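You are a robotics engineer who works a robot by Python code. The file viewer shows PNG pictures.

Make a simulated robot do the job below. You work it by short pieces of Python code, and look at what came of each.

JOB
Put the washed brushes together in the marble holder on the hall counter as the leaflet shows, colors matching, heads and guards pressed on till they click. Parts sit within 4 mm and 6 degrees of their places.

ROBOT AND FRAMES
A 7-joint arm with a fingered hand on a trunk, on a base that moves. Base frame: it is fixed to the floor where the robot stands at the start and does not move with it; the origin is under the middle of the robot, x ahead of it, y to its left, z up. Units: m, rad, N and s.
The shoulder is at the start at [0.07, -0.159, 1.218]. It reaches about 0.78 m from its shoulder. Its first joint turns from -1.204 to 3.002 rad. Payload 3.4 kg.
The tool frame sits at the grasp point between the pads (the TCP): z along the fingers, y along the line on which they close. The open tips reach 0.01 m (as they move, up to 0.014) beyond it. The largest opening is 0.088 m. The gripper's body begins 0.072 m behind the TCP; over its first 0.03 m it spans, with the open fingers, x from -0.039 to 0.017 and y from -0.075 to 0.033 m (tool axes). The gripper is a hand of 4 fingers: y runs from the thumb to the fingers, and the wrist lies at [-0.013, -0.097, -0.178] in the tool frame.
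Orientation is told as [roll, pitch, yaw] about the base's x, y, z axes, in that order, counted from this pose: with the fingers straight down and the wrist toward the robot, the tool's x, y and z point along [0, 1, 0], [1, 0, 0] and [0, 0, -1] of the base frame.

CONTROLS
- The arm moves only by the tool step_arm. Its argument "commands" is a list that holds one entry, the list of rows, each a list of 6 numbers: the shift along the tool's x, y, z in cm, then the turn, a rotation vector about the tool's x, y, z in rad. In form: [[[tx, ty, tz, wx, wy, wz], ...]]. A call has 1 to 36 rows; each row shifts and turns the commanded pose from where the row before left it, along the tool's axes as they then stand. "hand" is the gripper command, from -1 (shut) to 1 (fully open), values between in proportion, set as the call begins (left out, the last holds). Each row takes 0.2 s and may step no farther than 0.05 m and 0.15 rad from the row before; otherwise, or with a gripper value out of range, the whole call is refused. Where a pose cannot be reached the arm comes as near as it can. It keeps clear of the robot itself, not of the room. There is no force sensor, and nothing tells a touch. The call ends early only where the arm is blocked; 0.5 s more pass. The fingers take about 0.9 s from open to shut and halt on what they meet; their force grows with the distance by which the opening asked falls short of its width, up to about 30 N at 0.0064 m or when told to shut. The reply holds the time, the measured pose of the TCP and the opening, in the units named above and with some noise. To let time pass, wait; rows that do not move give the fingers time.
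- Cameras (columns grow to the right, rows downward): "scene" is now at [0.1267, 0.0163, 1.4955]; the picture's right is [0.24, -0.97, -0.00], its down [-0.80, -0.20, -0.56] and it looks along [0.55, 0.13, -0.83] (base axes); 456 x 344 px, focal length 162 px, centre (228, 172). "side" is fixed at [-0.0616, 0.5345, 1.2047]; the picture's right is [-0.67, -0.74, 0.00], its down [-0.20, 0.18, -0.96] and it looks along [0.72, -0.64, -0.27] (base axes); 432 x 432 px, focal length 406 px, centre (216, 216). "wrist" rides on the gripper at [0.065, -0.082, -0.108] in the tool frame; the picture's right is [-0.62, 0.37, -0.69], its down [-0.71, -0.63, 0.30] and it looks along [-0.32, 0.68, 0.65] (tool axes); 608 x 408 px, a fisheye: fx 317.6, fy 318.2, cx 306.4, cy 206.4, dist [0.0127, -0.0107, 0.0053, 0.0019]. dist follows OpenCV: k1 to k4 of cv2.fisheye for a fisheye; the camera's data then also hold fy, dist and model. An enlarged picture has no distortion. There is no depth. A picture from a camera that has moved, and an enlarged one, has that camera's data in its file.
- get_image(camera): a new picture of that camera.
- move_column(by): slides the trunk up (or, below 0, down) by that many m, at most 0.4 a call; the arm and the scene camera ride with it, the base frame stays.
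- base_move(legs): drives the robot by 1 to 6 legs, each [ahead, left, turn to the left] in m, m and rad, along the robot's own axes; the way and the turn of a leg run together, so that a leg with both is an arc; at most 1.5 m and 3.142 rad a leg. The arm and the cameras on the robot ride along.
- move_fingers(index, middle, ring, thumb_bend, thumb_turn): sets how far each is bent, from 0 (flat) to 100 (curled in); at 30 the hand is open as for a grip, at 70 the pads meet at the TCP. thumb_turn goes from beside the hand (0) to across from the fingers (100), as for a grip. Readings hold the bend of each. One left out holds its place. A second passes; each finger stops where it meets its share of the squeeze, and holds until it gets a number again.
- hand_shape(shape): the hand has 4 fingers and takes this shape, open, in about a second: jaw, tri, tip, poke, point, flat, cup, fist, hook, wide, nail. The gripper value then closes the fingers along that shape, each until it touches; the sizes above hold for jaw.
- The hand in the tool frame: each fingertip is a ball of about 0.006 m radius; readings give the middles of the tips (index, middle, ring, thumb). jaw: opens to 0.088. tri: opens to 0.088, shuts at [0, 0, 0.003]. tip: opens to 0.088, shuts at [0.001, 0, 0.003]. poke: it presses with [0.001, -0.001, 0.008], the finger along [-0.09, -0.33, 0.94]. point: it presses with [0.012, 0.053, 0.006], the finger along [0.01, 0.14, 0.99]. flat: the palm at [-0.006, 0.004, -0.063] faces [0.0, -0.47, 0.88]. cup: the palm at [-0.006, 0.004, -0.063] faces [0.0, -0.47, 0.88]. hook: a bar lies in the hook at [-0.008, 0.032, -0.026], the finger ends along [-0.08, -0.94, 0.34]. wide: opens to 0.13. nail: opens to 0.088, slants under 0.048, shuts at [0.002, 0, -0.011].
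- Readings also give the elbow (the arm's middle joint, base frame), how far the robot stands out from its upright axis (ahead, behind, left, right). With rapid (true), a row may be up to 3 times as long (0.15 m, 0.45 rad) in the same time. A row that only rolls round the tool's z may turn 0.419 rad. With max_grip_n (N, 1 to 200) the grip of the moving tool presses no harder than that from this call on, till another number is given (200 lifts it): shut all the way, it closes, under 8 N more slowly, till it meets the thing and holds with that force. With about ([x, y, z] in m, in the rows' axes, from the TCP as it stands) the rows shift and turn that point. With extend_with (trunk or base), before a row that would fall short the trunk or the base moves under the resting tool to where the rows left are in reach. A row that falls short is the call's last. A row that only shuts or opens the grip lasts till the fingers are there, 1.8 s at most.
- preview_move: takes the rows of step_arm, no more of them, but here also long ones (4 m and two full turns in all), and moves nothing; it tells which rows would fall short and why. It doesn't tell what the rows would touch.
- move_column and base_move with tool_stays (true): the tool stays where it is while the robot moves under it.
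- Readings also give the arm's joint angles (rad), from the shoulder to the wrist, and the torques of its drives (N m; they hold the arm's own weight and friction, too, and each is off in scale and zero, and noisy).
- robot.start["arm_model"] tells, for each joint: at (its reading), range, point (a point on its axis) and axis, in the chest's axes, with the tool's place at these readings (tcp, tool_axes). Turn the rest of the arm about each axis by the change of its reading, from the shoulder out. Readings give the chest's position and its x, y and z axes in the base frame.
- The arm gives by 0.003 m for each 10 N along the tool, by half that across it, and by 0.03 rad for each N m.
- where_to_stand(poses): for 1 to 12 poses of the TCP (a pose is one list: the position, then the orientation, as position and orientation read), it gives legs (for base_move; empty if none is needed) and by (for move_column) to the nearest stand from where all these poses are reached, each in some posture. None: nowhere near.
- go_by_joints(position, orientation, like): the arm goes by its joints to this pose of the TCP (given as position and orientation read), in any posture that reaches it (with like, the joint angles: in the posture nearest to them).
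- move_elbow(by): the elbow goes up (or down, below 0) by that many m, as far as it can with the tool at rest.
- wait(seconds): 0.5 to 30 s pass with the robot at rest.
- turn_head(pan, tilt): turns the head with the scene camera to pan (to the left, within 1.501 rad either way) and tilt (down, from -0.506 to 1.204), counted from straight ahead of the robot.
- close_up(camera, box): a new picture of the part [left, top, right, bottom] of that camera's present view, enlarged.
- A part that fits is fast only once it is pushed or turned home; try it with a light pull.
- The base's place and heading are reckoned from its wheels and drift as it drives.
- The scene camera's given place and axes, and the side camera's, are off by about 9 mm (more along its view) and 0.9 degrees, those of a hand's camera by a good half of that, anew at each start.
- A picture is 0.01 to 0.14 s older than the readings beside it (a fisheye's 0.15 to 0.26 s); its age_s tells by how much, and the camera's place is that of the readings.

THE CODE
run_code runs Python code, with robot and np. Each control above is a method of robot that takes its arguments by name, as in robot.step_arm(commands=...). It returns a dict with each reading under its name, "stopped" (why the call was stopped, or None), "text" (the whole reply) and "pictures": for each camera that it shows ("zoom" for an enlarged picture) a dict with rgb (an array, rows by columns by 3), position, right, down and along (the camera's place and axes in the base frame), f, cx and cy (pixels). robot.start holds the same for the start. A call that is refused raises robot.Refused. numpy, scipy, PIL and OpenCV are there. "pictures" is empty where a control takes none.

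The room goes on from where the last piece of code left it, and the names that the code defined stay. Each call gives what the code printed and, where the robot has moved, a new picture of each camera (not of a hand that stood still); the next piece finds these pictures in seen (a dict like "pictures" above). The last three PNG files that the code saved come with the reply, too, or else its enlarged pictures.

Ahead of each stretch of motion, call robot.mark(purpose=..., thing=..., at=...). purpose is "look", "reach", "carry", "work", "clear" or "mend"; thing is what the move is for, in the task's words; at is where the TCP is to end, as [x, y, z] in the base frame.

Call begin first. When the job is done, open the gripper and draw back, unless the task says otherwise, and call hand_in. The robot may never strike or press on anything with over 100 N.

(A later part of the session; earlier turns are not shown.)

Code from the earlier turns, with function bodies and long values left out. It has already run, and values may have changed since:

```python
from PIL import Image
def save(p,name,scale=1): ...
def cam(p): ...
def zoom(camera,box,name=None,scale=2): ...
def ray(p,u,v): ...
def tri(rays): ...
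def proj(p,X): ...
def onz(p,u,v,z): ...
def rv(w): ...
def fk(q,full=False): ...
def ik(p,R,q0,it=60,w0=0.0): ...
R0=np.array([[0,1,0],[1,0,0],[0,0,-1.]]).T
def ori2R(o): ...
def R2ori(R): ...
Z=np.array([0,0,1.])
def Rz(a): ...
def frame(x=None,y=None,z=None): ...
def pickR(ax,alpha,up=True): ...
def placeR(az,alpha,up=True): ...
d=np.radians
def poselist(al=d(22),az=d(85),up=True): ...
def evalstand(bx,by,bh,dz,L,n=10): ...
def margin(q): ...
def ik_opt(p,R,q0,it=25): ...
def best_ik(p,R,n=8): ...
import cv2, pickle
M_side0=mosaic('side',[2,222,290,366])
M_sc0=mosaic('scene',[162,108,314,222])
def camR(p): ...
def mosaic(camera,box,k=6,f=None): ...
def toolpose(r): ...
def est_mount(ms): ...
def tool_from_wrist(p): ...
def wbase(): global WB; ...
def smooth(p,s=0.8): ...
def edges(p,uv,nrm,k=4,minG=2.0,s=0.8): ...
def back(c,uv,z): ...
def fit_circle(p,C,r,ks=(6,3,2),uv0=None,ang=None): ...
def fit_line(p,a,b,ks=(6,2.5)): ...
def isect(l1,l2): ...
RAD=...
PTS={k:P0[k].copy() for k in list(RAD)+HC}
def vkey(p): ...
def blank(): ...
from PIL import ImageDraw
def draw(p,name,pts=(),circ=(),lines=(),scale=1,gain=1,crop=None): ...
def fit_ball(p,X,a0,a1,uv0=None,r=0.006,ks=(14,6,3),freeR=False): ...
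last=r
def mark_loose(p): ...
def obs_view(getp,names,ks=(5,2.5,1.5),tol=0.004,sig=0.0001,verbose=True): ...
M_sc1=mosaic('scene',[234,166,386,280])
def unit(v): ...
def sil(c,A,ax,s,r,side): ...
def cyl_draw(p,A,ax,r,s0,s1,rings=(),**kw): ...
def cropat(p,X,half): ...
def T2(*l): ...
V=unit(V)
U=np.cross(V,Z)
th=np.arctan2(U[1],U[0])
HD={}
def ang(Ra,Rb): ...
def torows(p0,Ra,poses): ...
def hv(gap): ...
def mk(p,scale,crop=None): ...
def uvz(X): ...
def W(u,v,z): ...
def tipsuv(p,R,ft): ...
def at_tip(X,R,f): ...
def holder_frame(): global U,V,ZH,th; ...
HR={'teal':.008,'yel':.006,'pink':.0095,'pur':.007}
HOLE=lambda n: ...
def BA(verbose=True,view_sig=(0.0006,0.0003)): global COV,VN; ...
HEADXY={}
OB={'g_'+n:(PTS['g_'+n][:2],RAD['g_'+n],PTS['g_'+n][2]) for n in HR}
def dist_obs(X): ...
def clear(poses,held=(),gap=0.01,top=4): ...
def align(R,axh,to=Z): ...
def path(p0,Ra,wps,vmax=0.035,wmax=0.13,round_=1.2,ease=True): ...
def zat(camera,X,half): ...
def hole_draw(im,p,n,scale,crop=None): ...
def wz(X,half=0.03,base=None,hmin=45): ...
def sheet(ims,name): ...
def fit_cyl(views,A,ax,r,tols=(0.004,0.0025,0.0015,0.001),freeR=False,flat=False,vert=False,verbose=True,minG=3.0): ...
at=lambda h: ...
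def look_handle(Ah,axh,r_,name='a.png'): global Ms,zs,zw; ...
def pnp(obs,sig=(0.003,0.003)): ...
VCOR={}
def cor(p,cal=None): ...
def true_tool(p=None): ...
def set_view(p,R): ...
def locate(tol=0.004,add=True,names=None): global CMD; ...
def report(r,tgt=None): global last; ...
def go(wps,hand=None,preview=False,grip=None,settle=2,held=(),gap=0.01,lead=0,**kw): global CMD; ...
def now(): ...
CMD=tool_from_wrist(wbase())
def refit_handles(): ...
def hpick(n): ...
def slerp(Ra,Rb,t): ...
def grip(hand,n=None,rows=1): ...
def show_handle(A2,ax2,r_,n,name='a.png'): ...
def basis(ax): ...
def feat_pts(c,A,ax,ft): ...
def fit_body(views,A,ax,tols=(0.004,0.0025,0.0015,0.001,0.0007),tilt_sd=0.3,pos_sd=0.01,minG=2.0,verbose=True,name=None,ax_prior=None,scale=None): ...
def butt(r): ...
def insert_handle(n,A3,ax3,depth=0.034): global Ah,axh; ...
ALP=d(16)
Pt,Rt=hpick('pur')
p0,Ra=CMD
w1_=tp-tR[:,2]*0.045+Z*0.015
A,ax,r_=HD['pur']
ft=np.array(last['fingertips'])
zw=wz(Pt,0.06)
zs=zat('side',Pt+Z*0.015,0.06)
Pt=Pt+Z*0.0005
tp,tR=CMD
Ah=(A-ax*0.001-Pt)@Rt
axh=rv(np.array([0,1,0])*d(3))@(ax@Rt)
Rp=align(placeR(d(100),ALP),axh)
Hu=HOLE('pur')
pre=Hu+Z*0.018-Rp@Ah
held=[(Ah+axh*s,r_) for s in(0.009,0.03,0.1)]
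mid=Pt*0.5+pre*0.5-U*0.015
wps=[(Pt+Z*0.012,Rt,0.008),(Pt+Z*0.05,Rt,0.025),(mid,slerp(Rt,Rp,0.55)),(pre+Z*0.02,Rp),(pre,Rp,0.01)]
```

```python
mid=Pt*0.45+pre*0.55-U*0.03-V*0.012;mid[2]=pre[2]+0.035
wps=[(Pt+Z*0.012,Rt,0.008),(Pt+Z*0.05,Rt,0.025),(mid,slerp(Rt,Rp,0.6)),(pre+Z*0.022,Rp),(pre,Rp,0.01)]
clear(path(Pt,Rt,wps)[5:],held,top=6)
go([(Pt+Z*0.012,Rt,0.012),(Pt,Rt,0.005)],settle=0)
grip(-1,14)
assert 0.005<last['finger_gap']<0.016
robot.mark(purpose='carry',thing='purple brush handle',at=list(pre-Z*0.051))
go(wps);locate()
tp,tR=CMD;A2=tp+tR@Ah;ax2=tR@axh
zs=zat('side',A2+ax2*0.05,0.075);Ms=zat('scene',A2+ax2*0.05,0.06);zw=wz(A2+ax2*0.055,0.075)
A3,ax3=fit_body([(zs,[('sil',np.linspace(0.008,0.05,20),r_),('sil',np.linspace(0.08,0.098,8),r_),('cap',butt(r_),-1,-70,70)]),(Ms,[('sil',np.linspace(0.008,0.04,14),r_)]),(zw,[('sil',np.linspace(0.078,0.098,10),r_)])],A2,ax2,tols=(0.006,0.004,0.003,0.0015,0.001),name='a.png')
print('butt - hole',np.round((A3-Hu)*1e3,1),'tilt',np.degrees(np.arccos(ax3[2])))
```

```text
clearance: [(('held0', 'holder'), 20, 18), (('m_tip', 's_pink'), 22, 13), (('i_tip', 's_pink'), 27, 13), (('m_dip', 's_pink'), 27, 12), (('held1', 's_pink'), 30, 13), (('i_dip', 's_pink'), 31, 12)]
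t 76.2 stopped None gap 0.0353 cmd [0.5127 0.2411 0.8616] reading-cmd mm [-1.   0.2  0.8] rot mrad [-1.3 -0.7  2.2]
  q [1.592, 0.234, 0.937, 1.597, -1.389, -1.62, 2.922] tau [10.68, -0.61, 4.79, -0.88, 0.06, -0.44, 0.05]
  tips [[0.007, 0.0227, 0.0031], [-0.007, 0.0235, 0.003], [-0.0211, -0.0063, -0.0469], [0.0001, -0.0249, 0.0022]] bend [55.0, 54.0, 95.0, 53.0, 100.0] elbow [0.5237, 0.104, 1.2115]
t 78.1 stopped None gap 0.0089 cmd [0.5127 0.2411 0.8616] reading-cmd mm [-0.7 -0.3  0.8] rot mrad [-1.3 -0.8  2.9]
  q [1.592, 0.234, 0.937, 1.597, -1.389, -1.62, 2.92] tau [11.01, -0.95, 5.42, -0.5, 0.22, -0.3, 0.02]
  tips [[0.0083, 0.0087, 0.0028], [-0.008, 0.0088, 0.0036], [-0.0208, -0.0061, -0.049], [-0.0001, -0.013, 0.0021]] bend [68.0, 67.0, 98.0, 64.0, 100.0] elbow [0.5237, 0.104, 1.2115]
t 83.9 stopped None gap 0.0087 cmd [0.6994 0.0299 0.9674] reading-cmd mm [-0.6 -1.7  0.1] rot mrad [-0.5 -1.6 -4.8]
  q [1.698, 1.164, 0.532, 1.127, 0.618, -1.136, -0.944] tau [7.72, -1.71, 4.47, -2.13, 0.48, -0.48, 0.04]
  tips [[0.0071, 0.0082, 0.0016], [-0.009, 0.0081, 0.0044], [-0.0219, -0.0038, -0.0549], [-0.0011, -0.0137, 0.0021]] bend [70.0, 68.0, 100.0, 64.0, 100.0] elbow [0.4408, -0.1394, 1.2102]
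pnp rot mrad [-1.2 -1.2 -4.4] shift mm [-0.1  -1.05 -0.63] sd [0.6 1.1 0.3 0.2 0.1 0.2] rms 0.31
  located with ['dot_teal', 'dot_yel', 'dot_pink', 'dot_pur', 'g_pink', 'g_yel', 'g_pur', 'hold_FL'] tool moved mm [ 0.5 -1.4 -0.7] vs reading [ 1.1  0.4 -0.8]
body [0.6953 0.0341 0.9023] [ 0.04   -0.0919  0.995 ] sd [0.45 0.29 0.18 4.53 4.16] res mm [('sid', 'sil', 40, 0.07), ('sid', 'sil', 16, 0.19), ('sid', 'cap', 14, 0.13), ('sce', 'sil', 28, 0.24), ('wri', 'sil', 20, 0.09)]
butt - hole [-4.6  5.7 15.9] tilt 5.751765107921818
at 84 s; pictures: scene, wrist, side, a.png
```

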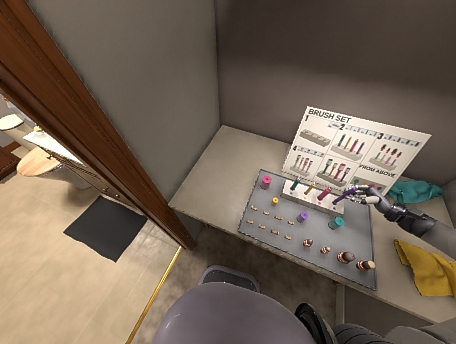

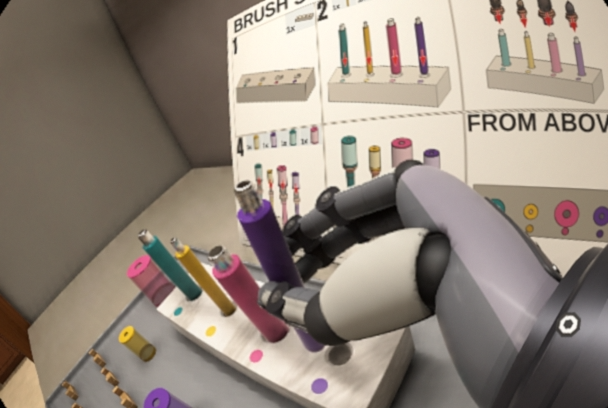

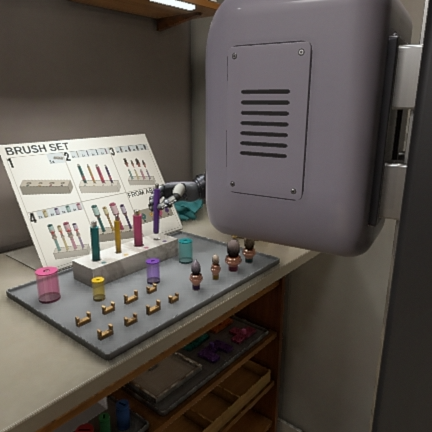

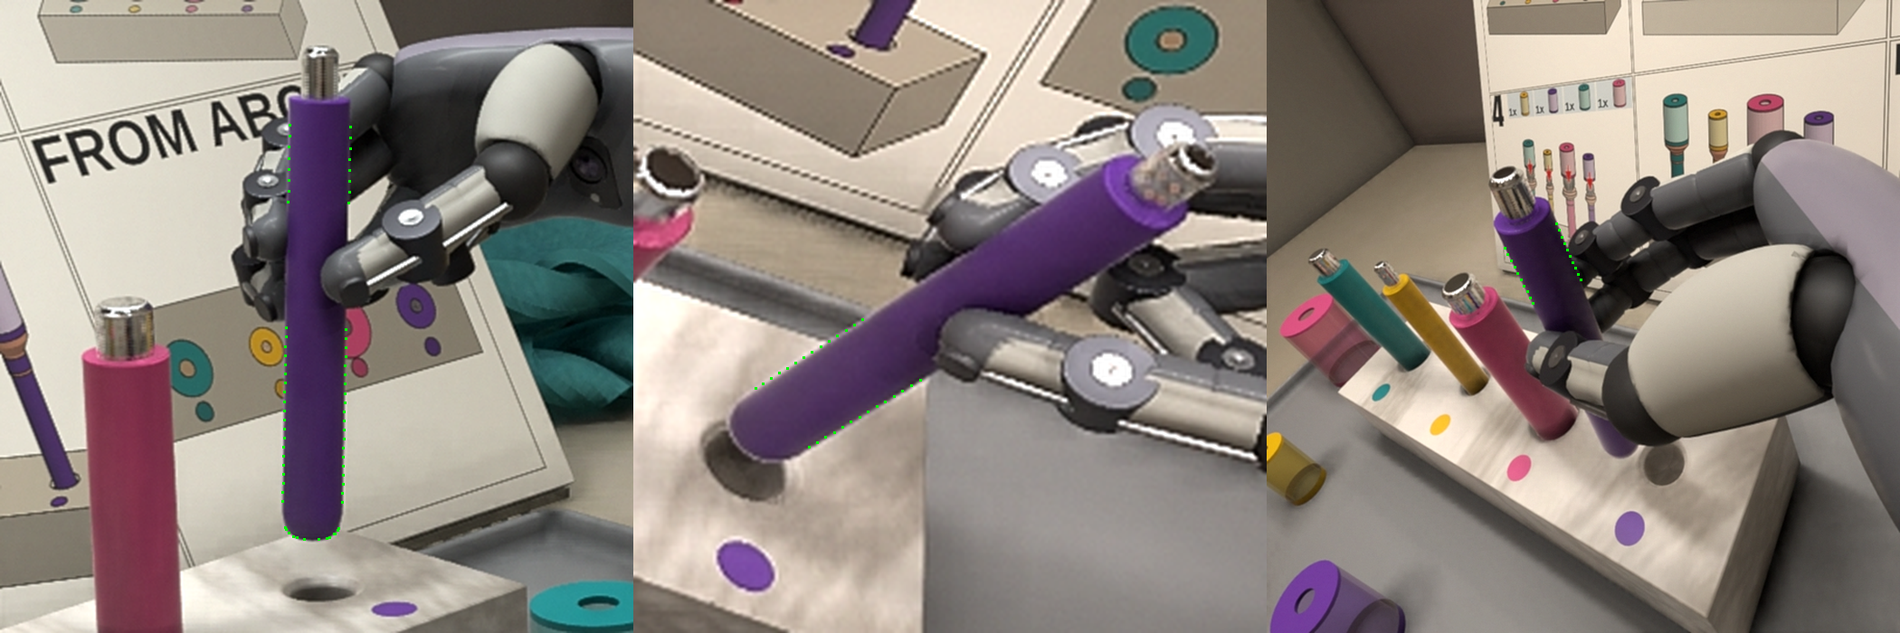

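```python
zb=wz(A3,0.025)
A3,ax3=fit_body([(zs,[('sil',np.linspace(0.008,0.05,20),r_),('sil',np.linspace(0.08,0.098,8),r_),('cap',butt(r_),-1,-70,70)]),(Ms,[('sil',np.linspace(0.008,0.035,12),r_),('sil',np.linspace(0.07,0.095,10),r_)]),(zw,[('sil',np.linspace(0.078,0.098,10),r_)]),(zb,[('cap',butt(r_),-1,-50,70)])],A3,ax3,tols=(0.0015,0.001,0.0007))
def insert_handle(n,A3,ax3,depth=0.034):
    global Ah,axh
    tp,tR=CMD;Ah=(A3-tp)@tR;axh=ax3@tR;H=HOLE(n);print('butt - hole',np.round((A3-H)*1e3,1),'tilt',np.degrees(np.arccos(ax3[2])))
    Rp=align(tR,axh);at=lambda h:H+Z*h-Rp@Ah
    clear([(at(-depth),Rp)],gap=0.034)
    go([(at(0.009),Rp,0.004),(at(0.004),Rp,0.003),(at(-0.004),Rp,0.004),(at(-depth+0.005),Rp,0.007),(at(-depth),Rp,0.004)],round_=0.5,wmax=0.035)
insert_handle('pur',A3,ax3,0.0335);locate()
tp,tR=CMD;A2=tp+tR@Ah;ax2=tR@axh;print('butt - hole',np.round((A2-Hu)*1e3,1))
zw=wz(A2+ax2*0.07,0.06);zs=zat('side',Hu+Z*0.03+V*0.06,0.09)
sheet([cyl_draw(zw,A2,ax2,r_,0,0.104,rings=[(0.104,r_)],gain=1.3,scale=1.3),cyl_draw(zs,A2,ax2,r_,0,0.104,rings=[(0.104,r_)],gain=1.3,scale=1.8)],'a.png')
```

```text
body [0.6938 0.035  0.9028] [ 0.0553 -0.1032  0.9931] sd [0.07 0.05 0.07 0.86 0.85] res mm [('sid', 'sil', 40, 0.08), ('sid', 'sil', 16, 0.12), ('sid', 'cap', 14, 0.15), ('sce', 'sil', 24, 0.38), ('sce', 'sil', 19, 0.13), ('wri', 'sil', 20, 0.06), ('wri', 'cap', 14, 0.07)]
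butt - hole [-6.   6.6 16.3] tilt 6.721215050182663
clearance: [(('r_pip', 'holder'), 16, 0), (('m_tip', 'holder'), 18, 0), (('m_dip', 'holder'), 21, 0), (('t_tip', 'holder'), 23, 0)]
t 87.8 stopped None gap 0.0086 cmd [0.7023 0.0286 0.9175] reading-cmd mm [-0.9 -2.2  1.8] rot mrad [-4.3 -0.9 -0.9]
  q [1.552, 1.096, 0.571, 1.052, 0.672, -1.094, -1.082] tau [7.79, -0.42, 4.21, -2.59, 0.53, -0.67, 0.05]
  tips [[0.0074, 0.0078, 0.0034], [-0.009, 0.0081, 0.0044], [-0.0219, -0.0038, -0.0549], [-0.0011, -0.0137, 0.0021]] bend [70.0, 68.0, 100.0, 64.0, 100.0] elbow [0.4531, -0.1245, 1.1878]
pnp rot mrad [-3.5  0.4 -0.4] shift mm [-0.75  0.39  0.89] sd [0.5 1.  0.3 0.2 0.1 0.2] rms 0.35
  located with ['dot_teal', 'dot_yel', 'dot_pink', 'dot_pur', 'g_pink', 'g_yel', 'g_pur', 'hold_FL', 'hold_FR'] tool moved mm [-0.8  0.   0.5] vs reading [ 0.1  2.2 -1.3]
butt - hole [ -0.8  -0.2 -33. ]
at 88 s; pictures: scene, wrist, side, a.png
```

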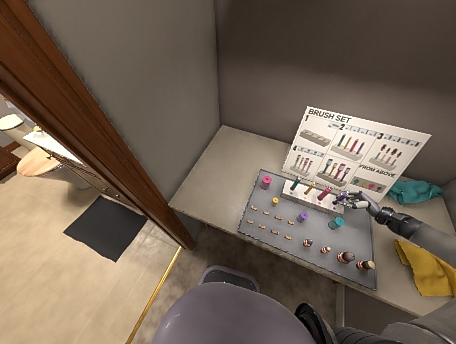

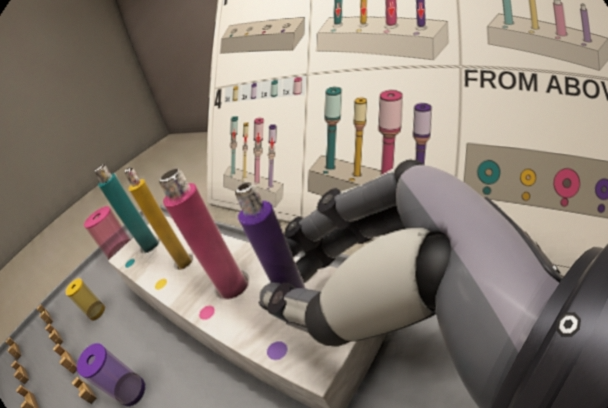

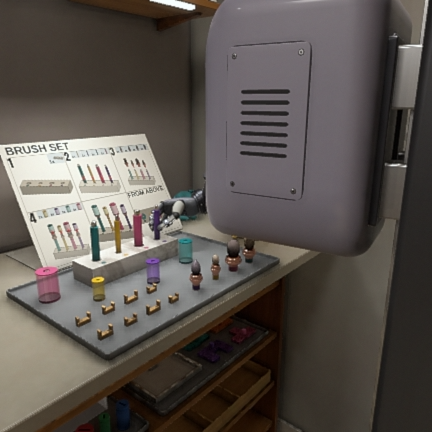

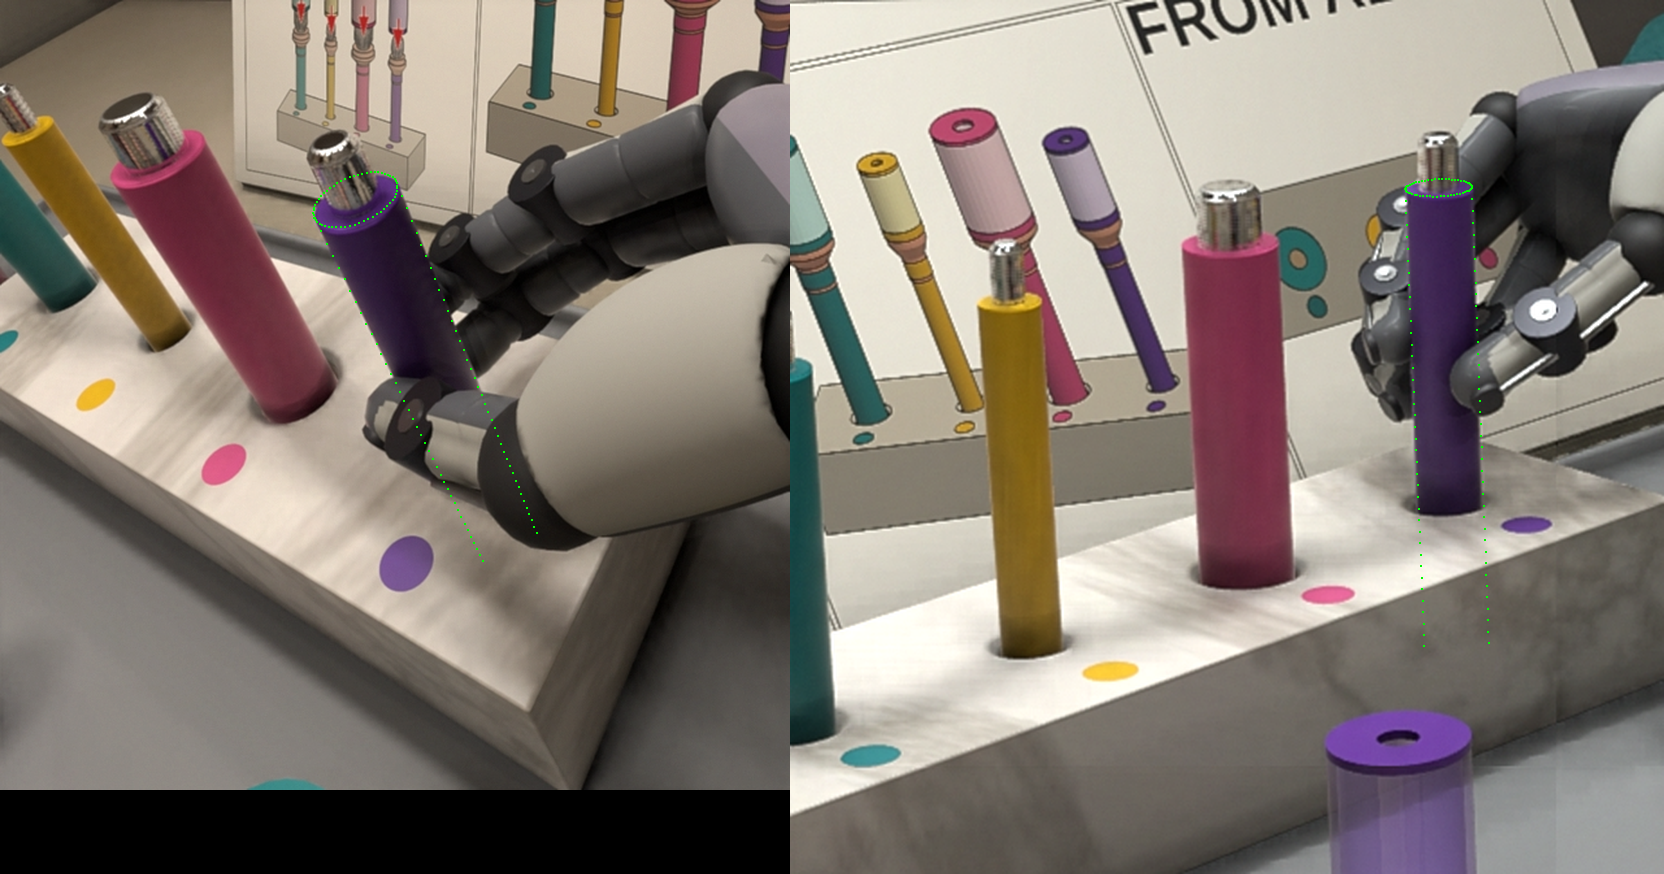

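```python
oldP=np.array([PTS[k] for k in PTS])
BA();ZT=ZH-0.0415;VCOR.clear()
sh=np.array([PTS[k] for k in PTS])-oldP;print('shift',np.round(sh.mean(0)*1e3,2))
CMD=(CMD[0]+sh.mean(0),CMD[1]);locate(add=False)
Mh=mosaic('scene',[295,225,385,285])
for n,l in {'pur':[(M_side0,1,1165,342),(M_sc0,1.5,677,662)],'yel':[(M_side0,1,1282,279),(M_sc0,1.5,797,674)],'pink':[(M_side0,1,1388,231),(M_sc0,1.5,919,684)],'teal':[(M_side0,1,1482,184),(M_sc0,1.5,1042,696)]}.items():
    HEADXY[n]=T2(*l)[0];print(n,np.round(HEADXY[n],4))
def rectify(p,C,half=0.022,h0=-0.004,h1=0.082,ppm=9000):
    """vertical plane through C facing the camera, resampled; grid in mm"""
    c=cor(p);w=c['position']-C;w[2]=0;w=unit(w);t=np.cross(Z,w)
    xs=np.arange(-half,half,1/ppm);hs=np.arange(h1,h0,-1/ppm);G=C+xs[None,:,None]*t+hs[:,None,None]*Z
    uv=proj(c,G.reshape(-1,3)).reshape(len(hs),len(xs),2).astype(np.float32)-0.5
    a=cv2.remap(np.asarray(p['rgb']),uv[...,0],uv[...,1],cv2.INTER_CUBIC);im=Image.fromarray(np.clip(a*1.5,0,255).astype(np.uint8));D=ImageDraw.Draw(im)
    for h in np.arange(np.ceil(h0*200)/200,h1,0.005):
        y=(h1-h)*ppm;D.line([0,y,14,y],fill=(0,255,0));D.line([im.width/2-3,y,im.width/2+3,y],fill=(0,255,0));D.text((16,y-5),'%d'%round(h*1e3),fill=(0,255,0))
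    for x in np.arange(-0.02,0.0201,0.005): D.line([(x+half)*ppm,im.height-12,(x+half)*ppm,im.height],fill=(0,255,0))
    return im
sheet([rectify(M_side0,np.r_[HEADXY[n][:2],ZT],ppm=10000) for n in('pur','yel','pink','teal')],'a.png')
```

```text
wrist [ 1.5 -3.4  1.2  5.8 -2.9  1.8] sd [0.7 0.8 1.1 0.3 0.3 0.5] rms px 1.05
scene [ 11.2  -2.7 -16.8  -6.9   4.9   5.3] sd [2.8 2.6 1.7 1.9 2.1 2.1] rms px 0.16
side [-4.   3.8 -3.9  2.9  2.9 -1.9] sd [1.3 1.6 1.3 1.5 1.3 2.1] rms px 0.13
scene0 [ 11.9  -0.5 -16.9  -6.4   9.1   3. ] sd [3.4 3.2 1.3 2.6 2.7 2. ] rms px 0.12
dot_teal [0.6505 0.1905 0.8856] [0.4 0.4 0.5] moved [-0.2 -0.1 -1. ]
dot_pur [0.6756 0.0242 0.8856] [0.4 0.4 0.5] moved [ 0.  -0.6 -1. ]
g_teal [6.271e-01 4.000e-04 8.945e-01] [0.4 0.4 0.5] moved [-0.2 -0.7 -1. ]
  view scene [0.25  0.248 1.496] [ 0.13 -0.13 -0.24 -0.3   0.03  0.16]
  view wrist [ 0.551 -0.083  1.201] [-0.82  0.36  0.63 -0.53  0.62  0.33]
  view wrist [ 0.562 -0.205  1.048] [-0.08  0.12  0.37 -0.86  1.63  0.61]
  view wrist [ 0.586 -0.155  1.032] [-0.68 -0.86  0.26 -2.5   0.24  0.22]
  view wrist [0.59  0.265 1.02 ] [ 0.52  0.48 -0.13 -0.3   0.04 -0.47]
  view wrist [0.59  0.337 0.976] [ 0.79  0.52 -0.19  0.36 -0.01 -1.44]
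  view wrist [0.6   0.289 0.977] [ 0.06  0.48  0.3   2.16 -1.36  0.06]
  view wrist [ 0.638 -0.019  1.063] [-1.17 -0.17 -0.76 -0.3  -0.45  0.78]
  view wrist [ 0.64  -0.02   1.012] [ 0.18  0.59 -0.58 -1.52  0.42  0.43]
  view wrist [ 0.643 -0.065  1.024] [ 0.41 -1.05  0.61 -0.46  0.82  1.77]
  view wrist [ 0.646 -0.074  1.065] [ 0.28 -0.13 -0.55  1.12  0.21  0.65]
  view wrist [0.665 0.003 1.062] [ 0.72 -0.93 -0.23 -0.39 -1.21 -1.23]
  view wrist [0.665 0.003 1.023] [-0.05 -0.03 -0.08  0.72 -0.27 -0.07]
  view wrist [0.666 0.003 1.017] [-0.01 -0.17  0.77 -0.74 -0.19 -0.83]
anchors [[7.2, 6.3], [2.9, -5.2], [1.7, -2.8], [2.2, 4.7]]
bad []
shift [-0.11 -0.31 -1.05]
pnp rot mrad [ 0.7  0.8 -0. ] shift mm [ 0.24 -0.47  0.68] sd [0.5 0.9 0.3 0.2 0.1 0.2] rms 0.3
  located with ['dot_teal', 'dot_yel', 'dot_pink', 'dot_pur', 'g_pink', 'g_yel', 'g_pur', 'hold_FL', 'hold_FR'] tool moved mm [ 0.2 -0.4  0.7] vs reading [ 0.2  1.5 -1.6]
pur [0.5014 0.0724 0.8649]
yel [0.509  0.0134 0.8674]
pink [ 0.5187 -0.0464  0.8663]
teal [ 0.5277 -0.1057  0.8665]
at 88 s; pictures: a.png
```

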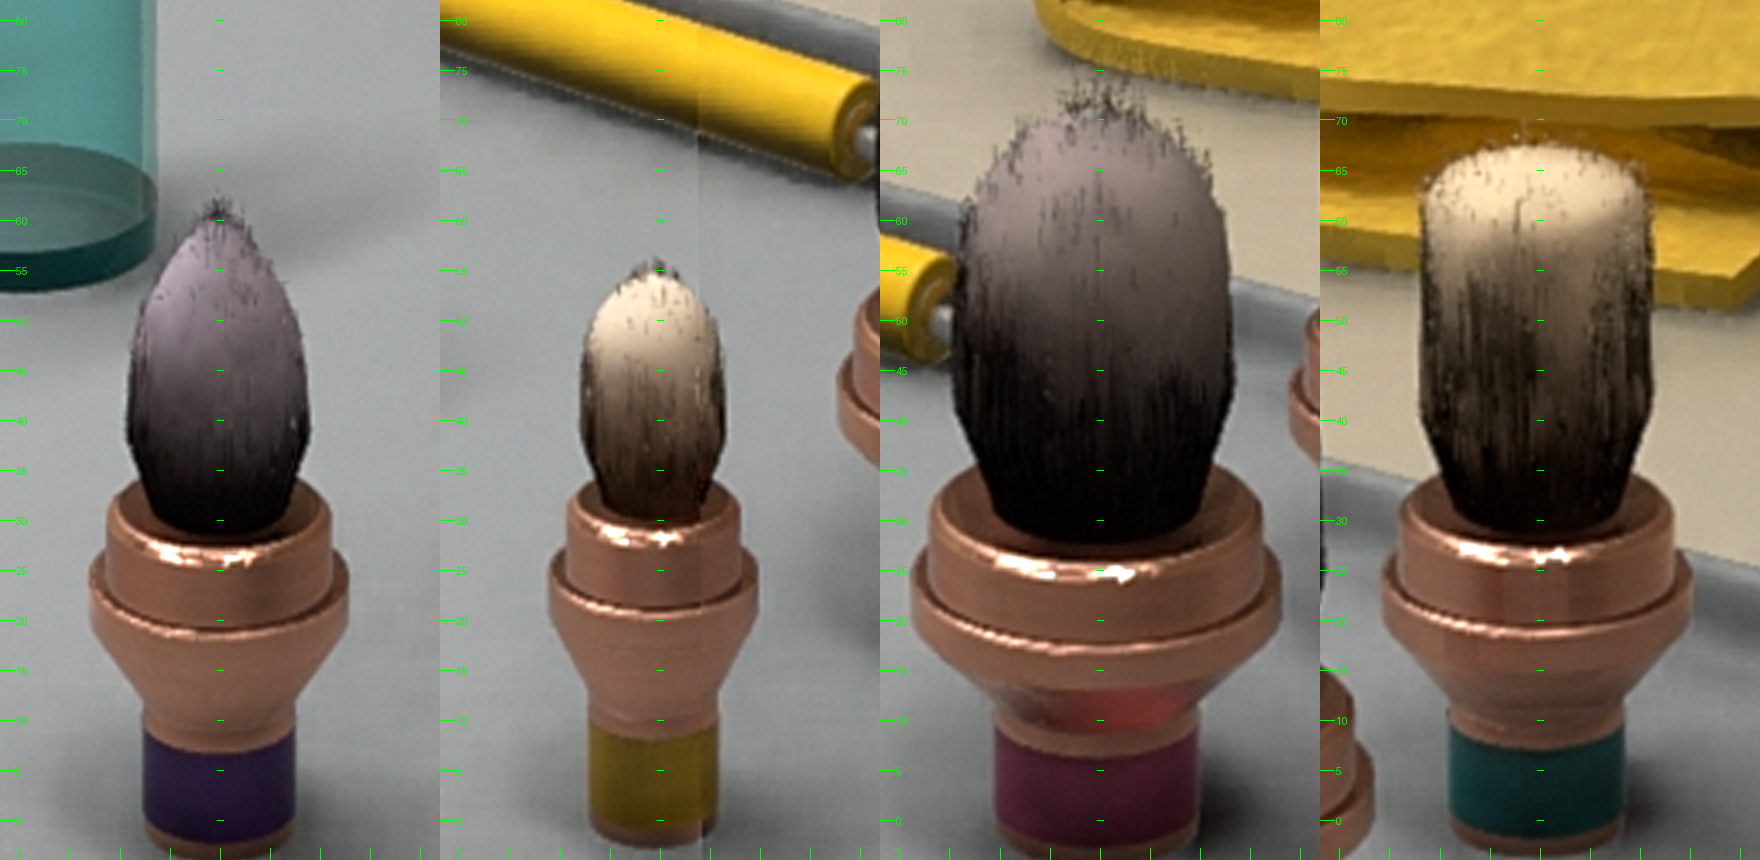

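```python
HP={'pur':(.0076,.013,.0112,.0092,.060),'yel':(.0065,.0105,.0087,.0072,.055),'pink':(.0102,.0184,.0166,.014,.070),'teal':(.0087,.0155,.0136,.0116,.065)}
def head_feats(n,kind):
    rb,rr,rs,rbr,ht=HP[n]
    if kind=='side': return [('sil',np.linspace(0.002,0.009,8),rb),('ring',0,rb-0.0002,0,60,10),('sil',np.linspace(0.0225,0.0245,3),rr),('sil',np.linspace(0.041,0.047,6),rbr-0.0002)]
    if kind=='scene': return [('cap',[(0.022,rr),(0.025,rr)],-1,40,100),('cap',[(0.022,rr),(0.025,rr)],-1,-100,-40),('sil',np.linspace(0.041,0.047,5),rbr-0.0002)]
HEAD={}
for n in HP:
    A0=np.r_[HEADXY[n][:2],ZT]
    HEAD[n]=fit_body([(M_side0,head_feats(n,'side')),(M_sc0,head_feats(n,'scene')),(M_sc1,head_feats(n,'scene'))],A0,Z,tols=(0.0015,0.001,0.0007),tilt_sd=0.0005)[0]
print(ZT)
OB={'g_'+n:(PTS['g_'+n][:2],RAD['g_'+n],PTS['g_'+n][2]) for n in HR}
OB.update({'h_'+n:(HEAD[n][:2],HP[n][1],ZT+HP[n][4]+0.002) for n in HP});OB.update({'s_'+n:(HOLE(n)[:2],HR[n],ZH+0.083) for n in HR})
Rd=Rz(th+d(60))@R0
GH=0.0333
tp,tR=CMD;poses=[(tp-tR[:,2]*0.045+Z*0.02,tR)]
for n in('teal','pink','yel','pur'):
    P=HEAD[n]+Z*GH;Q=HOLE(n)+Z*(0.07+GH);poses+=[(P+Z*0.1,Rd),(P,Rd),(P+Z*0.15,Rd),(Q+Z*0.03,Rd),(Q,Rd),(Q+Z*0.05,Rd)]
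print(robot.preview_move(commands=[torows(tp,tR,poses)])['text'])
```

```text
body [0.5014 0.0726 0.8435] [1.e-04 1.e-04 1.e+00] sd [0.1  0.07 0.09 0.49 0.49] res mm [('sid', 'sil', 16, 0.05), ('sid', 'ring', 10, 0.04), ('sid', 'sil', 6, 0.04), ('sid', 'sil', 12, 0.15), ('sce', 'cap', 11, 0.52), ('sce', 'cap', 13, 0.69), ('sce', 'sil', 10, 0.25), ('sce', 'cap', 2, 1.0), ('sce', 'cap', 8, 0.56), ('sce', 'sil', 9, 0.21)]
body [0.5107 0.0128 0.8433] [1.e-04 1.e-04 1.e+00] sd [0.1  0.09 0.09 0.49 0.49] res mm [('sid', 'sil', 16, 0.05), ('sid', 'ring', 10, 0.04), ('sid', 'sil', 6, 0.06), ('sid', 'sil', 12, 0.28), ('sce', 'cap', 12, 0.23), ('sce', 'cap', 14, 1.06), ('sce', 'sil', 10, 0.35), ('sce', 'cap', 3, 1.0), ('sce', 'cap', 11, 0.65), ('sce', 'sil', 9, 0.53)]
body [ 0.5192 -0.0462  0.8436] [1.e-04 1.e-04 1.e+00] sd [0.11 0.11 0.1  0.49 0.49] res mm [('sid', 'sil', 16, 0.05), ('sid', 'ring', 10, 0.04), ('sid', 'sil', 6, 0.12), ('sid', 'sil', 12, 0.38), ('sce', 'cap', 14, 0.57), ('sce', 'cap', 12, 0.82), ('sce', 'sil', 10, 0.82), ('sce', 'cap', 6, 0.92), ('sce', 'cap', 14, 0.6), ('sce', 'sil', 10, 0.15)]
body [ 0.5284 -0.1061  0.8433] [-2.e-04 -1.e-04  1.e+00] sd [0.11 0.11 0.1  0.49 0.49] res mm [('sid', 'sil', 16, 0.11), ('sid', 'ring', 10, 0.06), ('sid', 'sil', 6, 0.13), ('sid', 'sil', 12, 0.25), ('sce', 'cap', 11, 0.43), ('sce', 'cap', 11, 0.94), ('sce', 'sil', 10, 0.33), ('sce', 'cap', 9, 0.54), ('sce', 'cap', 12, 0.59), ('sce', 'sil', 10, 0.41)]
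0.8438957353831488
every row is in reach
fingertips at the last pose, as now bent (base frame): [[0.697, 0.038, 1.037], [0.711, 0.032, 1.036], [0.719, 0.016, 1.095], [0.696, 0.016, 1.038]]
at 88 s; pictures: scene, wrist, side
```

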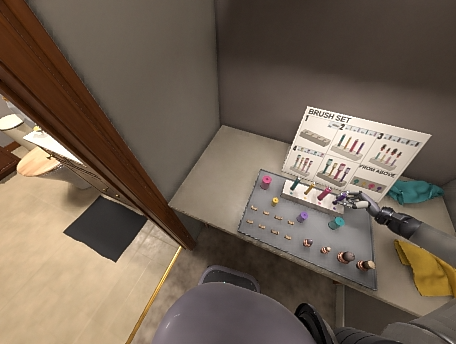

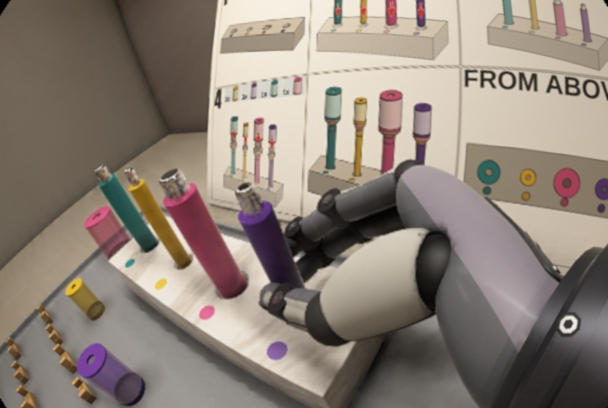

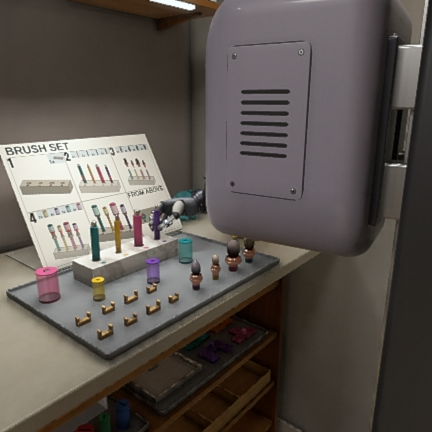

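```python
n='teal';P=HEAD[n]+Z*GH-Rd[:,1]*0.001
tp,tR=CMD;w1_=tp-tR[:,2]*0.04+Z*0.015
wps=[(w1_,tR,0.02),(P+Z*0.105+U*0.06,slerp(tR,Rd,0.7)),(P+Z*0.08,Rd),(P+Z*0.05,Rd,0.018)]
go(wps,preview=True,gap=0.046);clear([(P,Rd)],gap=0.046,top=7)
robot.mark(purpose='clear',thing='purple brush handle',at=list(w1_))
grip(hv(0.046))
robot.mark(purpose='reach',thing='teal brush head',at=list(P))
go(wps);locate()
def head_draw(p,n,A,ax,**kw):
    rb,rr,rs,rbr,ht=HP[n];return draw(p,None,circ=[(A,rb,ax),(A+ax*0.025,rr,ax),(A+ax*0.0315,rs,ax)],**kw)
tp,tR=CMD;ft=np.array(last['fingertips'])
zw=wz(HEAD[n]+Z*0.04,0.05);zs=zat('side',HEAD[n]+Z*0.05,0.06)
sheet([head_draw(zw,n,HEAD[n],Z,gain=1.4,scale=1.5),draw(zs,None,circ=[(tp+tR@f,0.006,None) for f in ft],gain=1.6,scale=2)],'a.png')
```

```text
clearance: [(('i_tip', 'h_pink'), 11, 16), (('i_tip', 'h_teal'), 12, 16), (('m_tip', 'h_teal'), 12, 16), (('t_tip', 'h_teal'), 13, 16)]
19 every row is in reach
clearance: [(('i_pip', 'h_pink'), 2, 0), (('i_dip', 'h_pink'), 4, 0), (('t_bulge', 'h_teal'), 6, 0), (('i_tip', 'h_teal'), 7, 0), (('m_tip', 'h_teal'), 7, 0), (('t_tip', 'h_teal'), 7, 0), (('r_pip', 'h_teal'), 8, 0)]
t 89.3 stopped None gap 0.0463 cmd [0.7016 0.0279 0.9177] reading-cmd mm [-0.  -1.5  1.7] rot mrad [-1.2 -1.8 -0.3]
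  q [1.552, 1.094, 0.571, 1.051, 0.672, -1.096, -1.08] tau [8.25, 0.14, 3.95, -2.44, 0.45, -0.52, -0.01]
  tips [[0.0071, 0.029, 0.0026], [-0.008, 0.0293, 0.0028], [-0.0214, -0.0063, -0.0466], [-0.0004, -0.0307, 0.0017]] bend [49.0, 49.0, 95.0, 50.0, 100.0] elbow [0.4521, -0.1245, 1.1877]
t 93.9 stopped None gap 0.0470 cmd [ 0.5281 -0.107   0.9266] reading-cmd mm [ 0.6 -0.5  1.9] rot mrad [ 1.  -2.6  0.7]
  q [2.194, 2.208, 0.93, 1.871, -1.349, -1.302, -1.208] tau [0.28, -6.54, 5.96, 1.26, 0.46, 0.11, 0.07]
  tips [[0.0071, 0.029, 0.0026], [-0.008, 0.0293, 0.0028], [-0.0208, -0.0063, -0.0465], [-0.0004, -0.0307, 0.0017]] bend [49.0, 49.0, 95.0, 49.0, 100.0] elbow [0.2091, -0.1965, 1.1165]
pnp rot mrad [-1.  -1.7  3.2] shift mm [-0.73 -1.39 -0.08] sd [0.5 1.  0.6 0.4 0.2 0.3] rms 0.75
  located with ['dot_teal', 'dot_yel', 'dot_pink', 'g_pink', 'g_yel', 'g_pur', 'hold_FL', 'hold_FR'] tool moved mm [-0.7 -1.2  0. ] vs reading [-1.3 -0.7 -1.9]
at 94 s; pictures: scene, wrist, side, a.png
```

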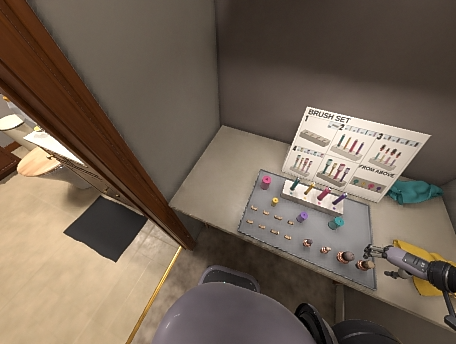

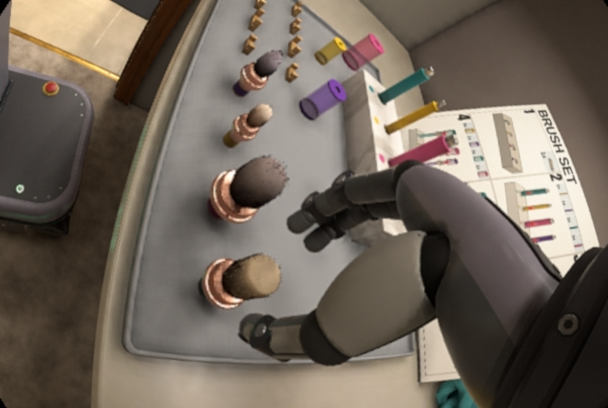

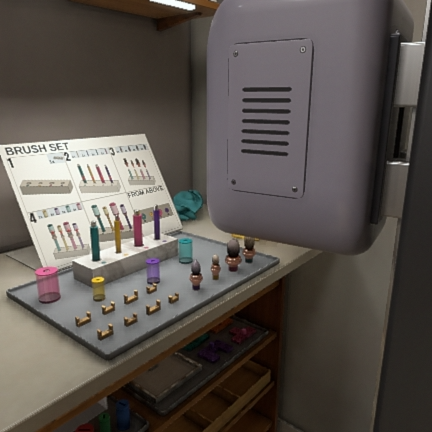

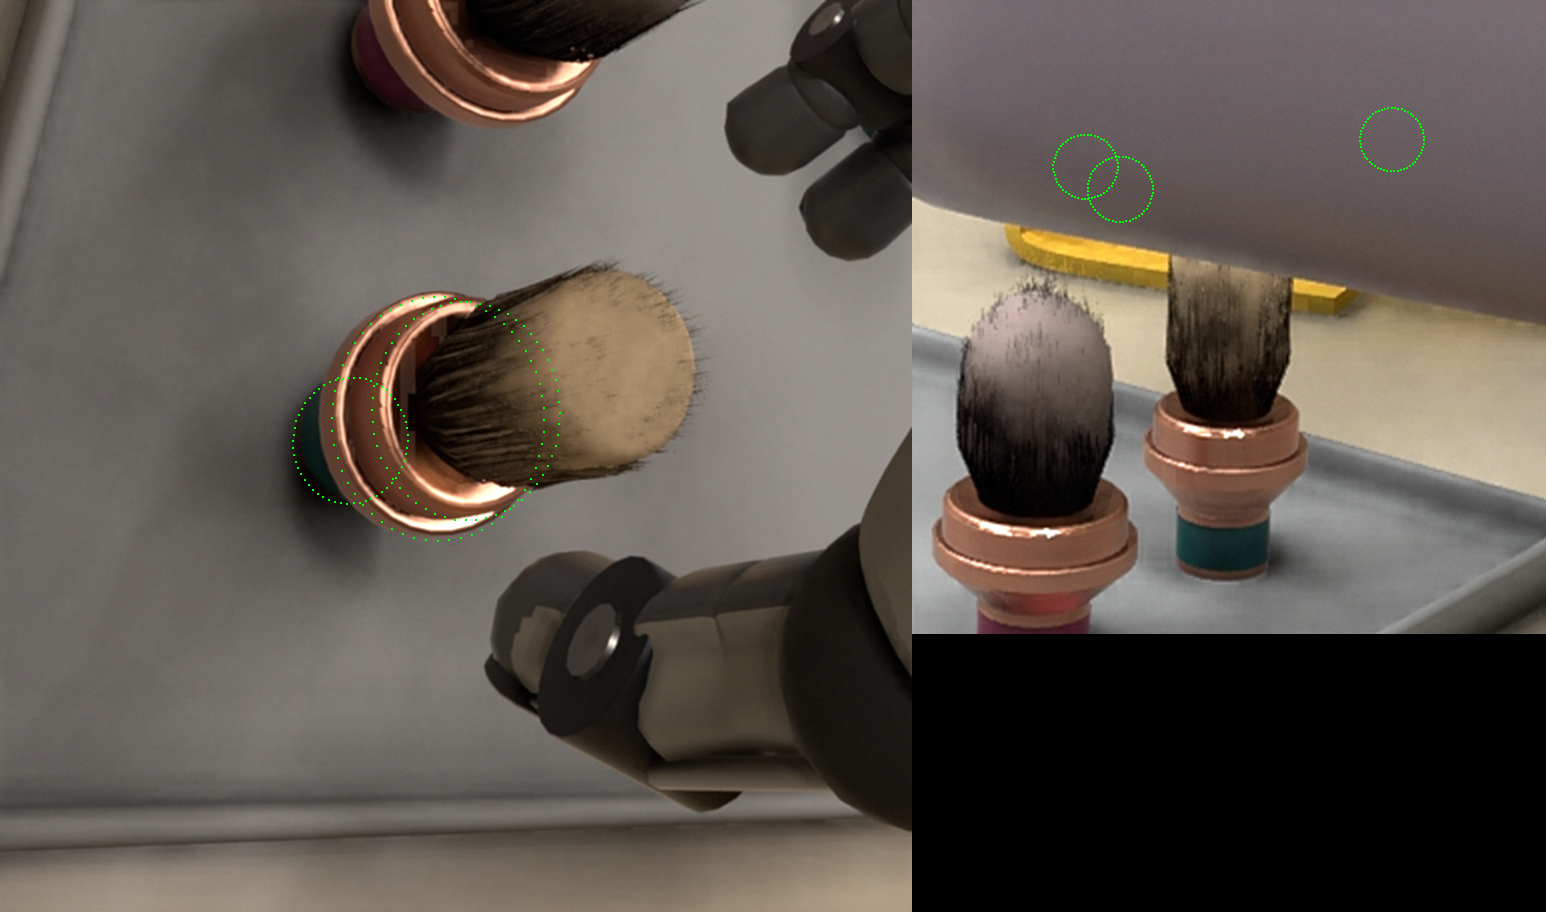

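```python
def head_feats(n,kind):
    rb,rr,rs,rbr,ht=HP[n]
    if kind=='side': return [('sil',np.linspace(0.002,0.009,8),rb),('ring',0,rb-0.0002,0,60,10),('sil',np.linspace(0.0225,0.0245,3),rr),('sil',np.linspace(0.041,0.047,6),rbr-0.0002)]
    if kind=='scene': return [('cap',[(0.022,rr),(0.025,rr)],-1,40,100),('cap',[(0.022,rr),(0.025,rr)],-1,-100,-40),('sil',np.linspace(0.041,0.047,5),rbr-0.0002)]
    if kind=='wrist': return [('cap',[(0.0218,rr-0.0002),(0.0245,rr-0.0001)],-1,-110,110),('sil',np.linspace(0.041,0.05,6),rbr-0.0002),('ring',0.0003,rb-0.0001,0,60,10)]
for m in('pur','yel','pink','teal'):
    z=wz(HEAD[m]+Z*0.03,0.04);old=HEAD[m]
    HEAD[m],axx=fit_body([(M_side0,head_feats(m,'side')),(z,head_feats(m,'wrist'))],HEAD[m],Z,tols=(0.0015,0.001,0.0007),tilt_sd=0.0005);print(m,np.round((HEAD[m]-old)*1e3,1))
fit_body([(zs,head_feats(n,'side')),(z,head_feats(n,'wrist'))],HEAD[n],Z,tols=(0.001,0.0007),name='b.png')
P=HEAD[n]+Z*GH-Rd[:,1]*0.0003
go([(P+Z*0.035,Rd,0.01),(P+Z*0.008,Rd,0.012),(P,Rd,0.004)],settle=0)
grip(-1,18)
locate()
tp,tR=CMD;zw=wz(HEAD[n]+Z*0.03,0.04);zs=zat('side',HEAD[n]+Z*0.03,0.045)
sheet([head_draw(zw,n,HEAD[n],Z,gain=1.4,scale=1.4),head_draw(zs,n,HEAD[n],Z,gain=1.6,scale=3.5)],'a.png')
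```

```text
body [0.5015 0.0725 0.8433] [1.e-04 1.e-04 1.e+00] sd [0.04 0.04 0.05 0.48 0.49] res mm [('sid', 'sil', 16, 0.04), ('sid', 'ring', 10, 0.03), ('sid', 'sil', 6, 0.03), ('sid', 'sil', 12, 0.13), ('wri', 'cap', 10, 0.3), ('wri', 'sil', 10, 0.15), ('wri', 'ring', 10, 0.04)]
pur [ 0.1 -0.1 -0.2]
body [0.5103 0.0132 0.8434] [0.e+00 2.e-04 1.e+00] sd [0.04 0.04 0.05 0.48 0.49] res mm [('sid', 'sil', 16, 0.03), ('sid', 'ring', 10, 0.06), ('sid', 'sil', 6, 0.03), ('sid', 'sil', 12, 0.29), ('wri', 'cap', 10, 0.29), ('wri', 'sil', 11, 0.21), ('wri', 'ring', 10, 0.02)]
yel [-0.4  0.3  0.1]
body [ 0.5191 -0.0461  0.8435] [-1.e-04  1.e-04  1.e+00] sd [0.04 0.04 0.06 0.49 0.49] res mm [('sid', 'sil', 16, 0.07), ('sid', 'ring', 10, 0.06), ('sid', 'sil', 6, 0.14), ('sid', 'sil', 11, 0.31), ('wri', 'cap', 13, 0.41), ('wri', 'sil', 9, 0.32), ('wri', 'ring', 10, 0.07)]
pink [-0.   0.1 -0.1]
body [ 0.528  -0.1054  0.8436] [-1.e-04 -1.e-04  1.e+00] sd [0.04 0.04 0.07 0.49 0.49] res mm [('sid', 'sil', 16, 0.06), ('sid', 'ring', 10, 0.04), ('sid', 'sil', 6, 0.19), ('sid', 'sil', 12, 0.27), ('wri', 'cap', 13, 0.28), ('wri', 'sil', 10, 0.22), ('wri', 'ring', 9, 0.11)]
teal [-0.5  0.7  0.2]
body [ 0.528  -0.1054  0.8435] [-0.0026 -0.0038  1.    ] sd [0.07 0.08 0.07 2.26 2.47] res mm [('sid', 'sil', 16, 0.06), ('sid', 'ring', 10, 0.04), ('sid', 'sil', 5, 0.25), ('sid', 'sil', 12, 0.27), ('wri', 'cap', 11, 0.19), ('wri', 'sil', 10, 0.18), ('wri', 'ring', 9, 0.05)]
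t 96.1 stopped None gap 0.0470 cmd [ 0.5278 -0.1057  0.8769] reading-cmd mm [1.3 1.1 0.1] rot mrad [ 0.3 -3.6  2.4]
  q [2.239, 2.201, 0.757, 1.794, -1.372, -1.189, -1.292] tau [0.47, -6.93, 5.81, 1.6, 0.35, 0.09, 0.08]
  tips [[0.0071, 0.029, 0.0026], [-0.008, 0.0293, 0.0028], [-0.0208, -0.0063, -0.0465], [-0.0004, -0.0307, 0.0017]] bend [49.0, 49.0, 95.0, 49.0, 100.0] elbow [0.2187, -0.1944, 1.1113]
t 97.8 stopped None gap 0.0206 cmd [ 0.5278 -0.1057  0.8769] reading-cmd mm [1.3 1.4 0.2] rot mrad [ 0.2 -3.7  2.4]
  q [2.239, 2.201, 0.757, 1.794, -1.372, -1.189, -1.29] tau [-0.46, -6.0, 5.96, 1.65, 0.33, 0.01, 0.03]
  tips [[0.0075, 0.0156, 0.0037], [-0.0076, 0.0162, 0.0023], [-0.0211, -0.0063, -0.0489], [-0.0002, -0.0179, 0.002]] bend [61.0, 61.0, 97.0, 60.0, 100.0] elbow [0.2187, -0.1944, 1.1113]
pnp rot mrad [-0.6 -1.8  2.6] shift mm [ 1.31  0.9  -0.45] sd [0.5 0.9 0.6 0.3 0.2 0.3] rms 1.92
  located with ['dot_teal', 'dot_yel', 'dot_pink', 'g_pink', 'g_yel', 'g_pur', 'hold_FL', 'hold_FR'] tool moved mm [ 1.4  1.1 -0.3] vs reading [ 0.1 -0.3 -0.6]
at 98 s; pictures: scene, wrist, side, b.png, a.png
```

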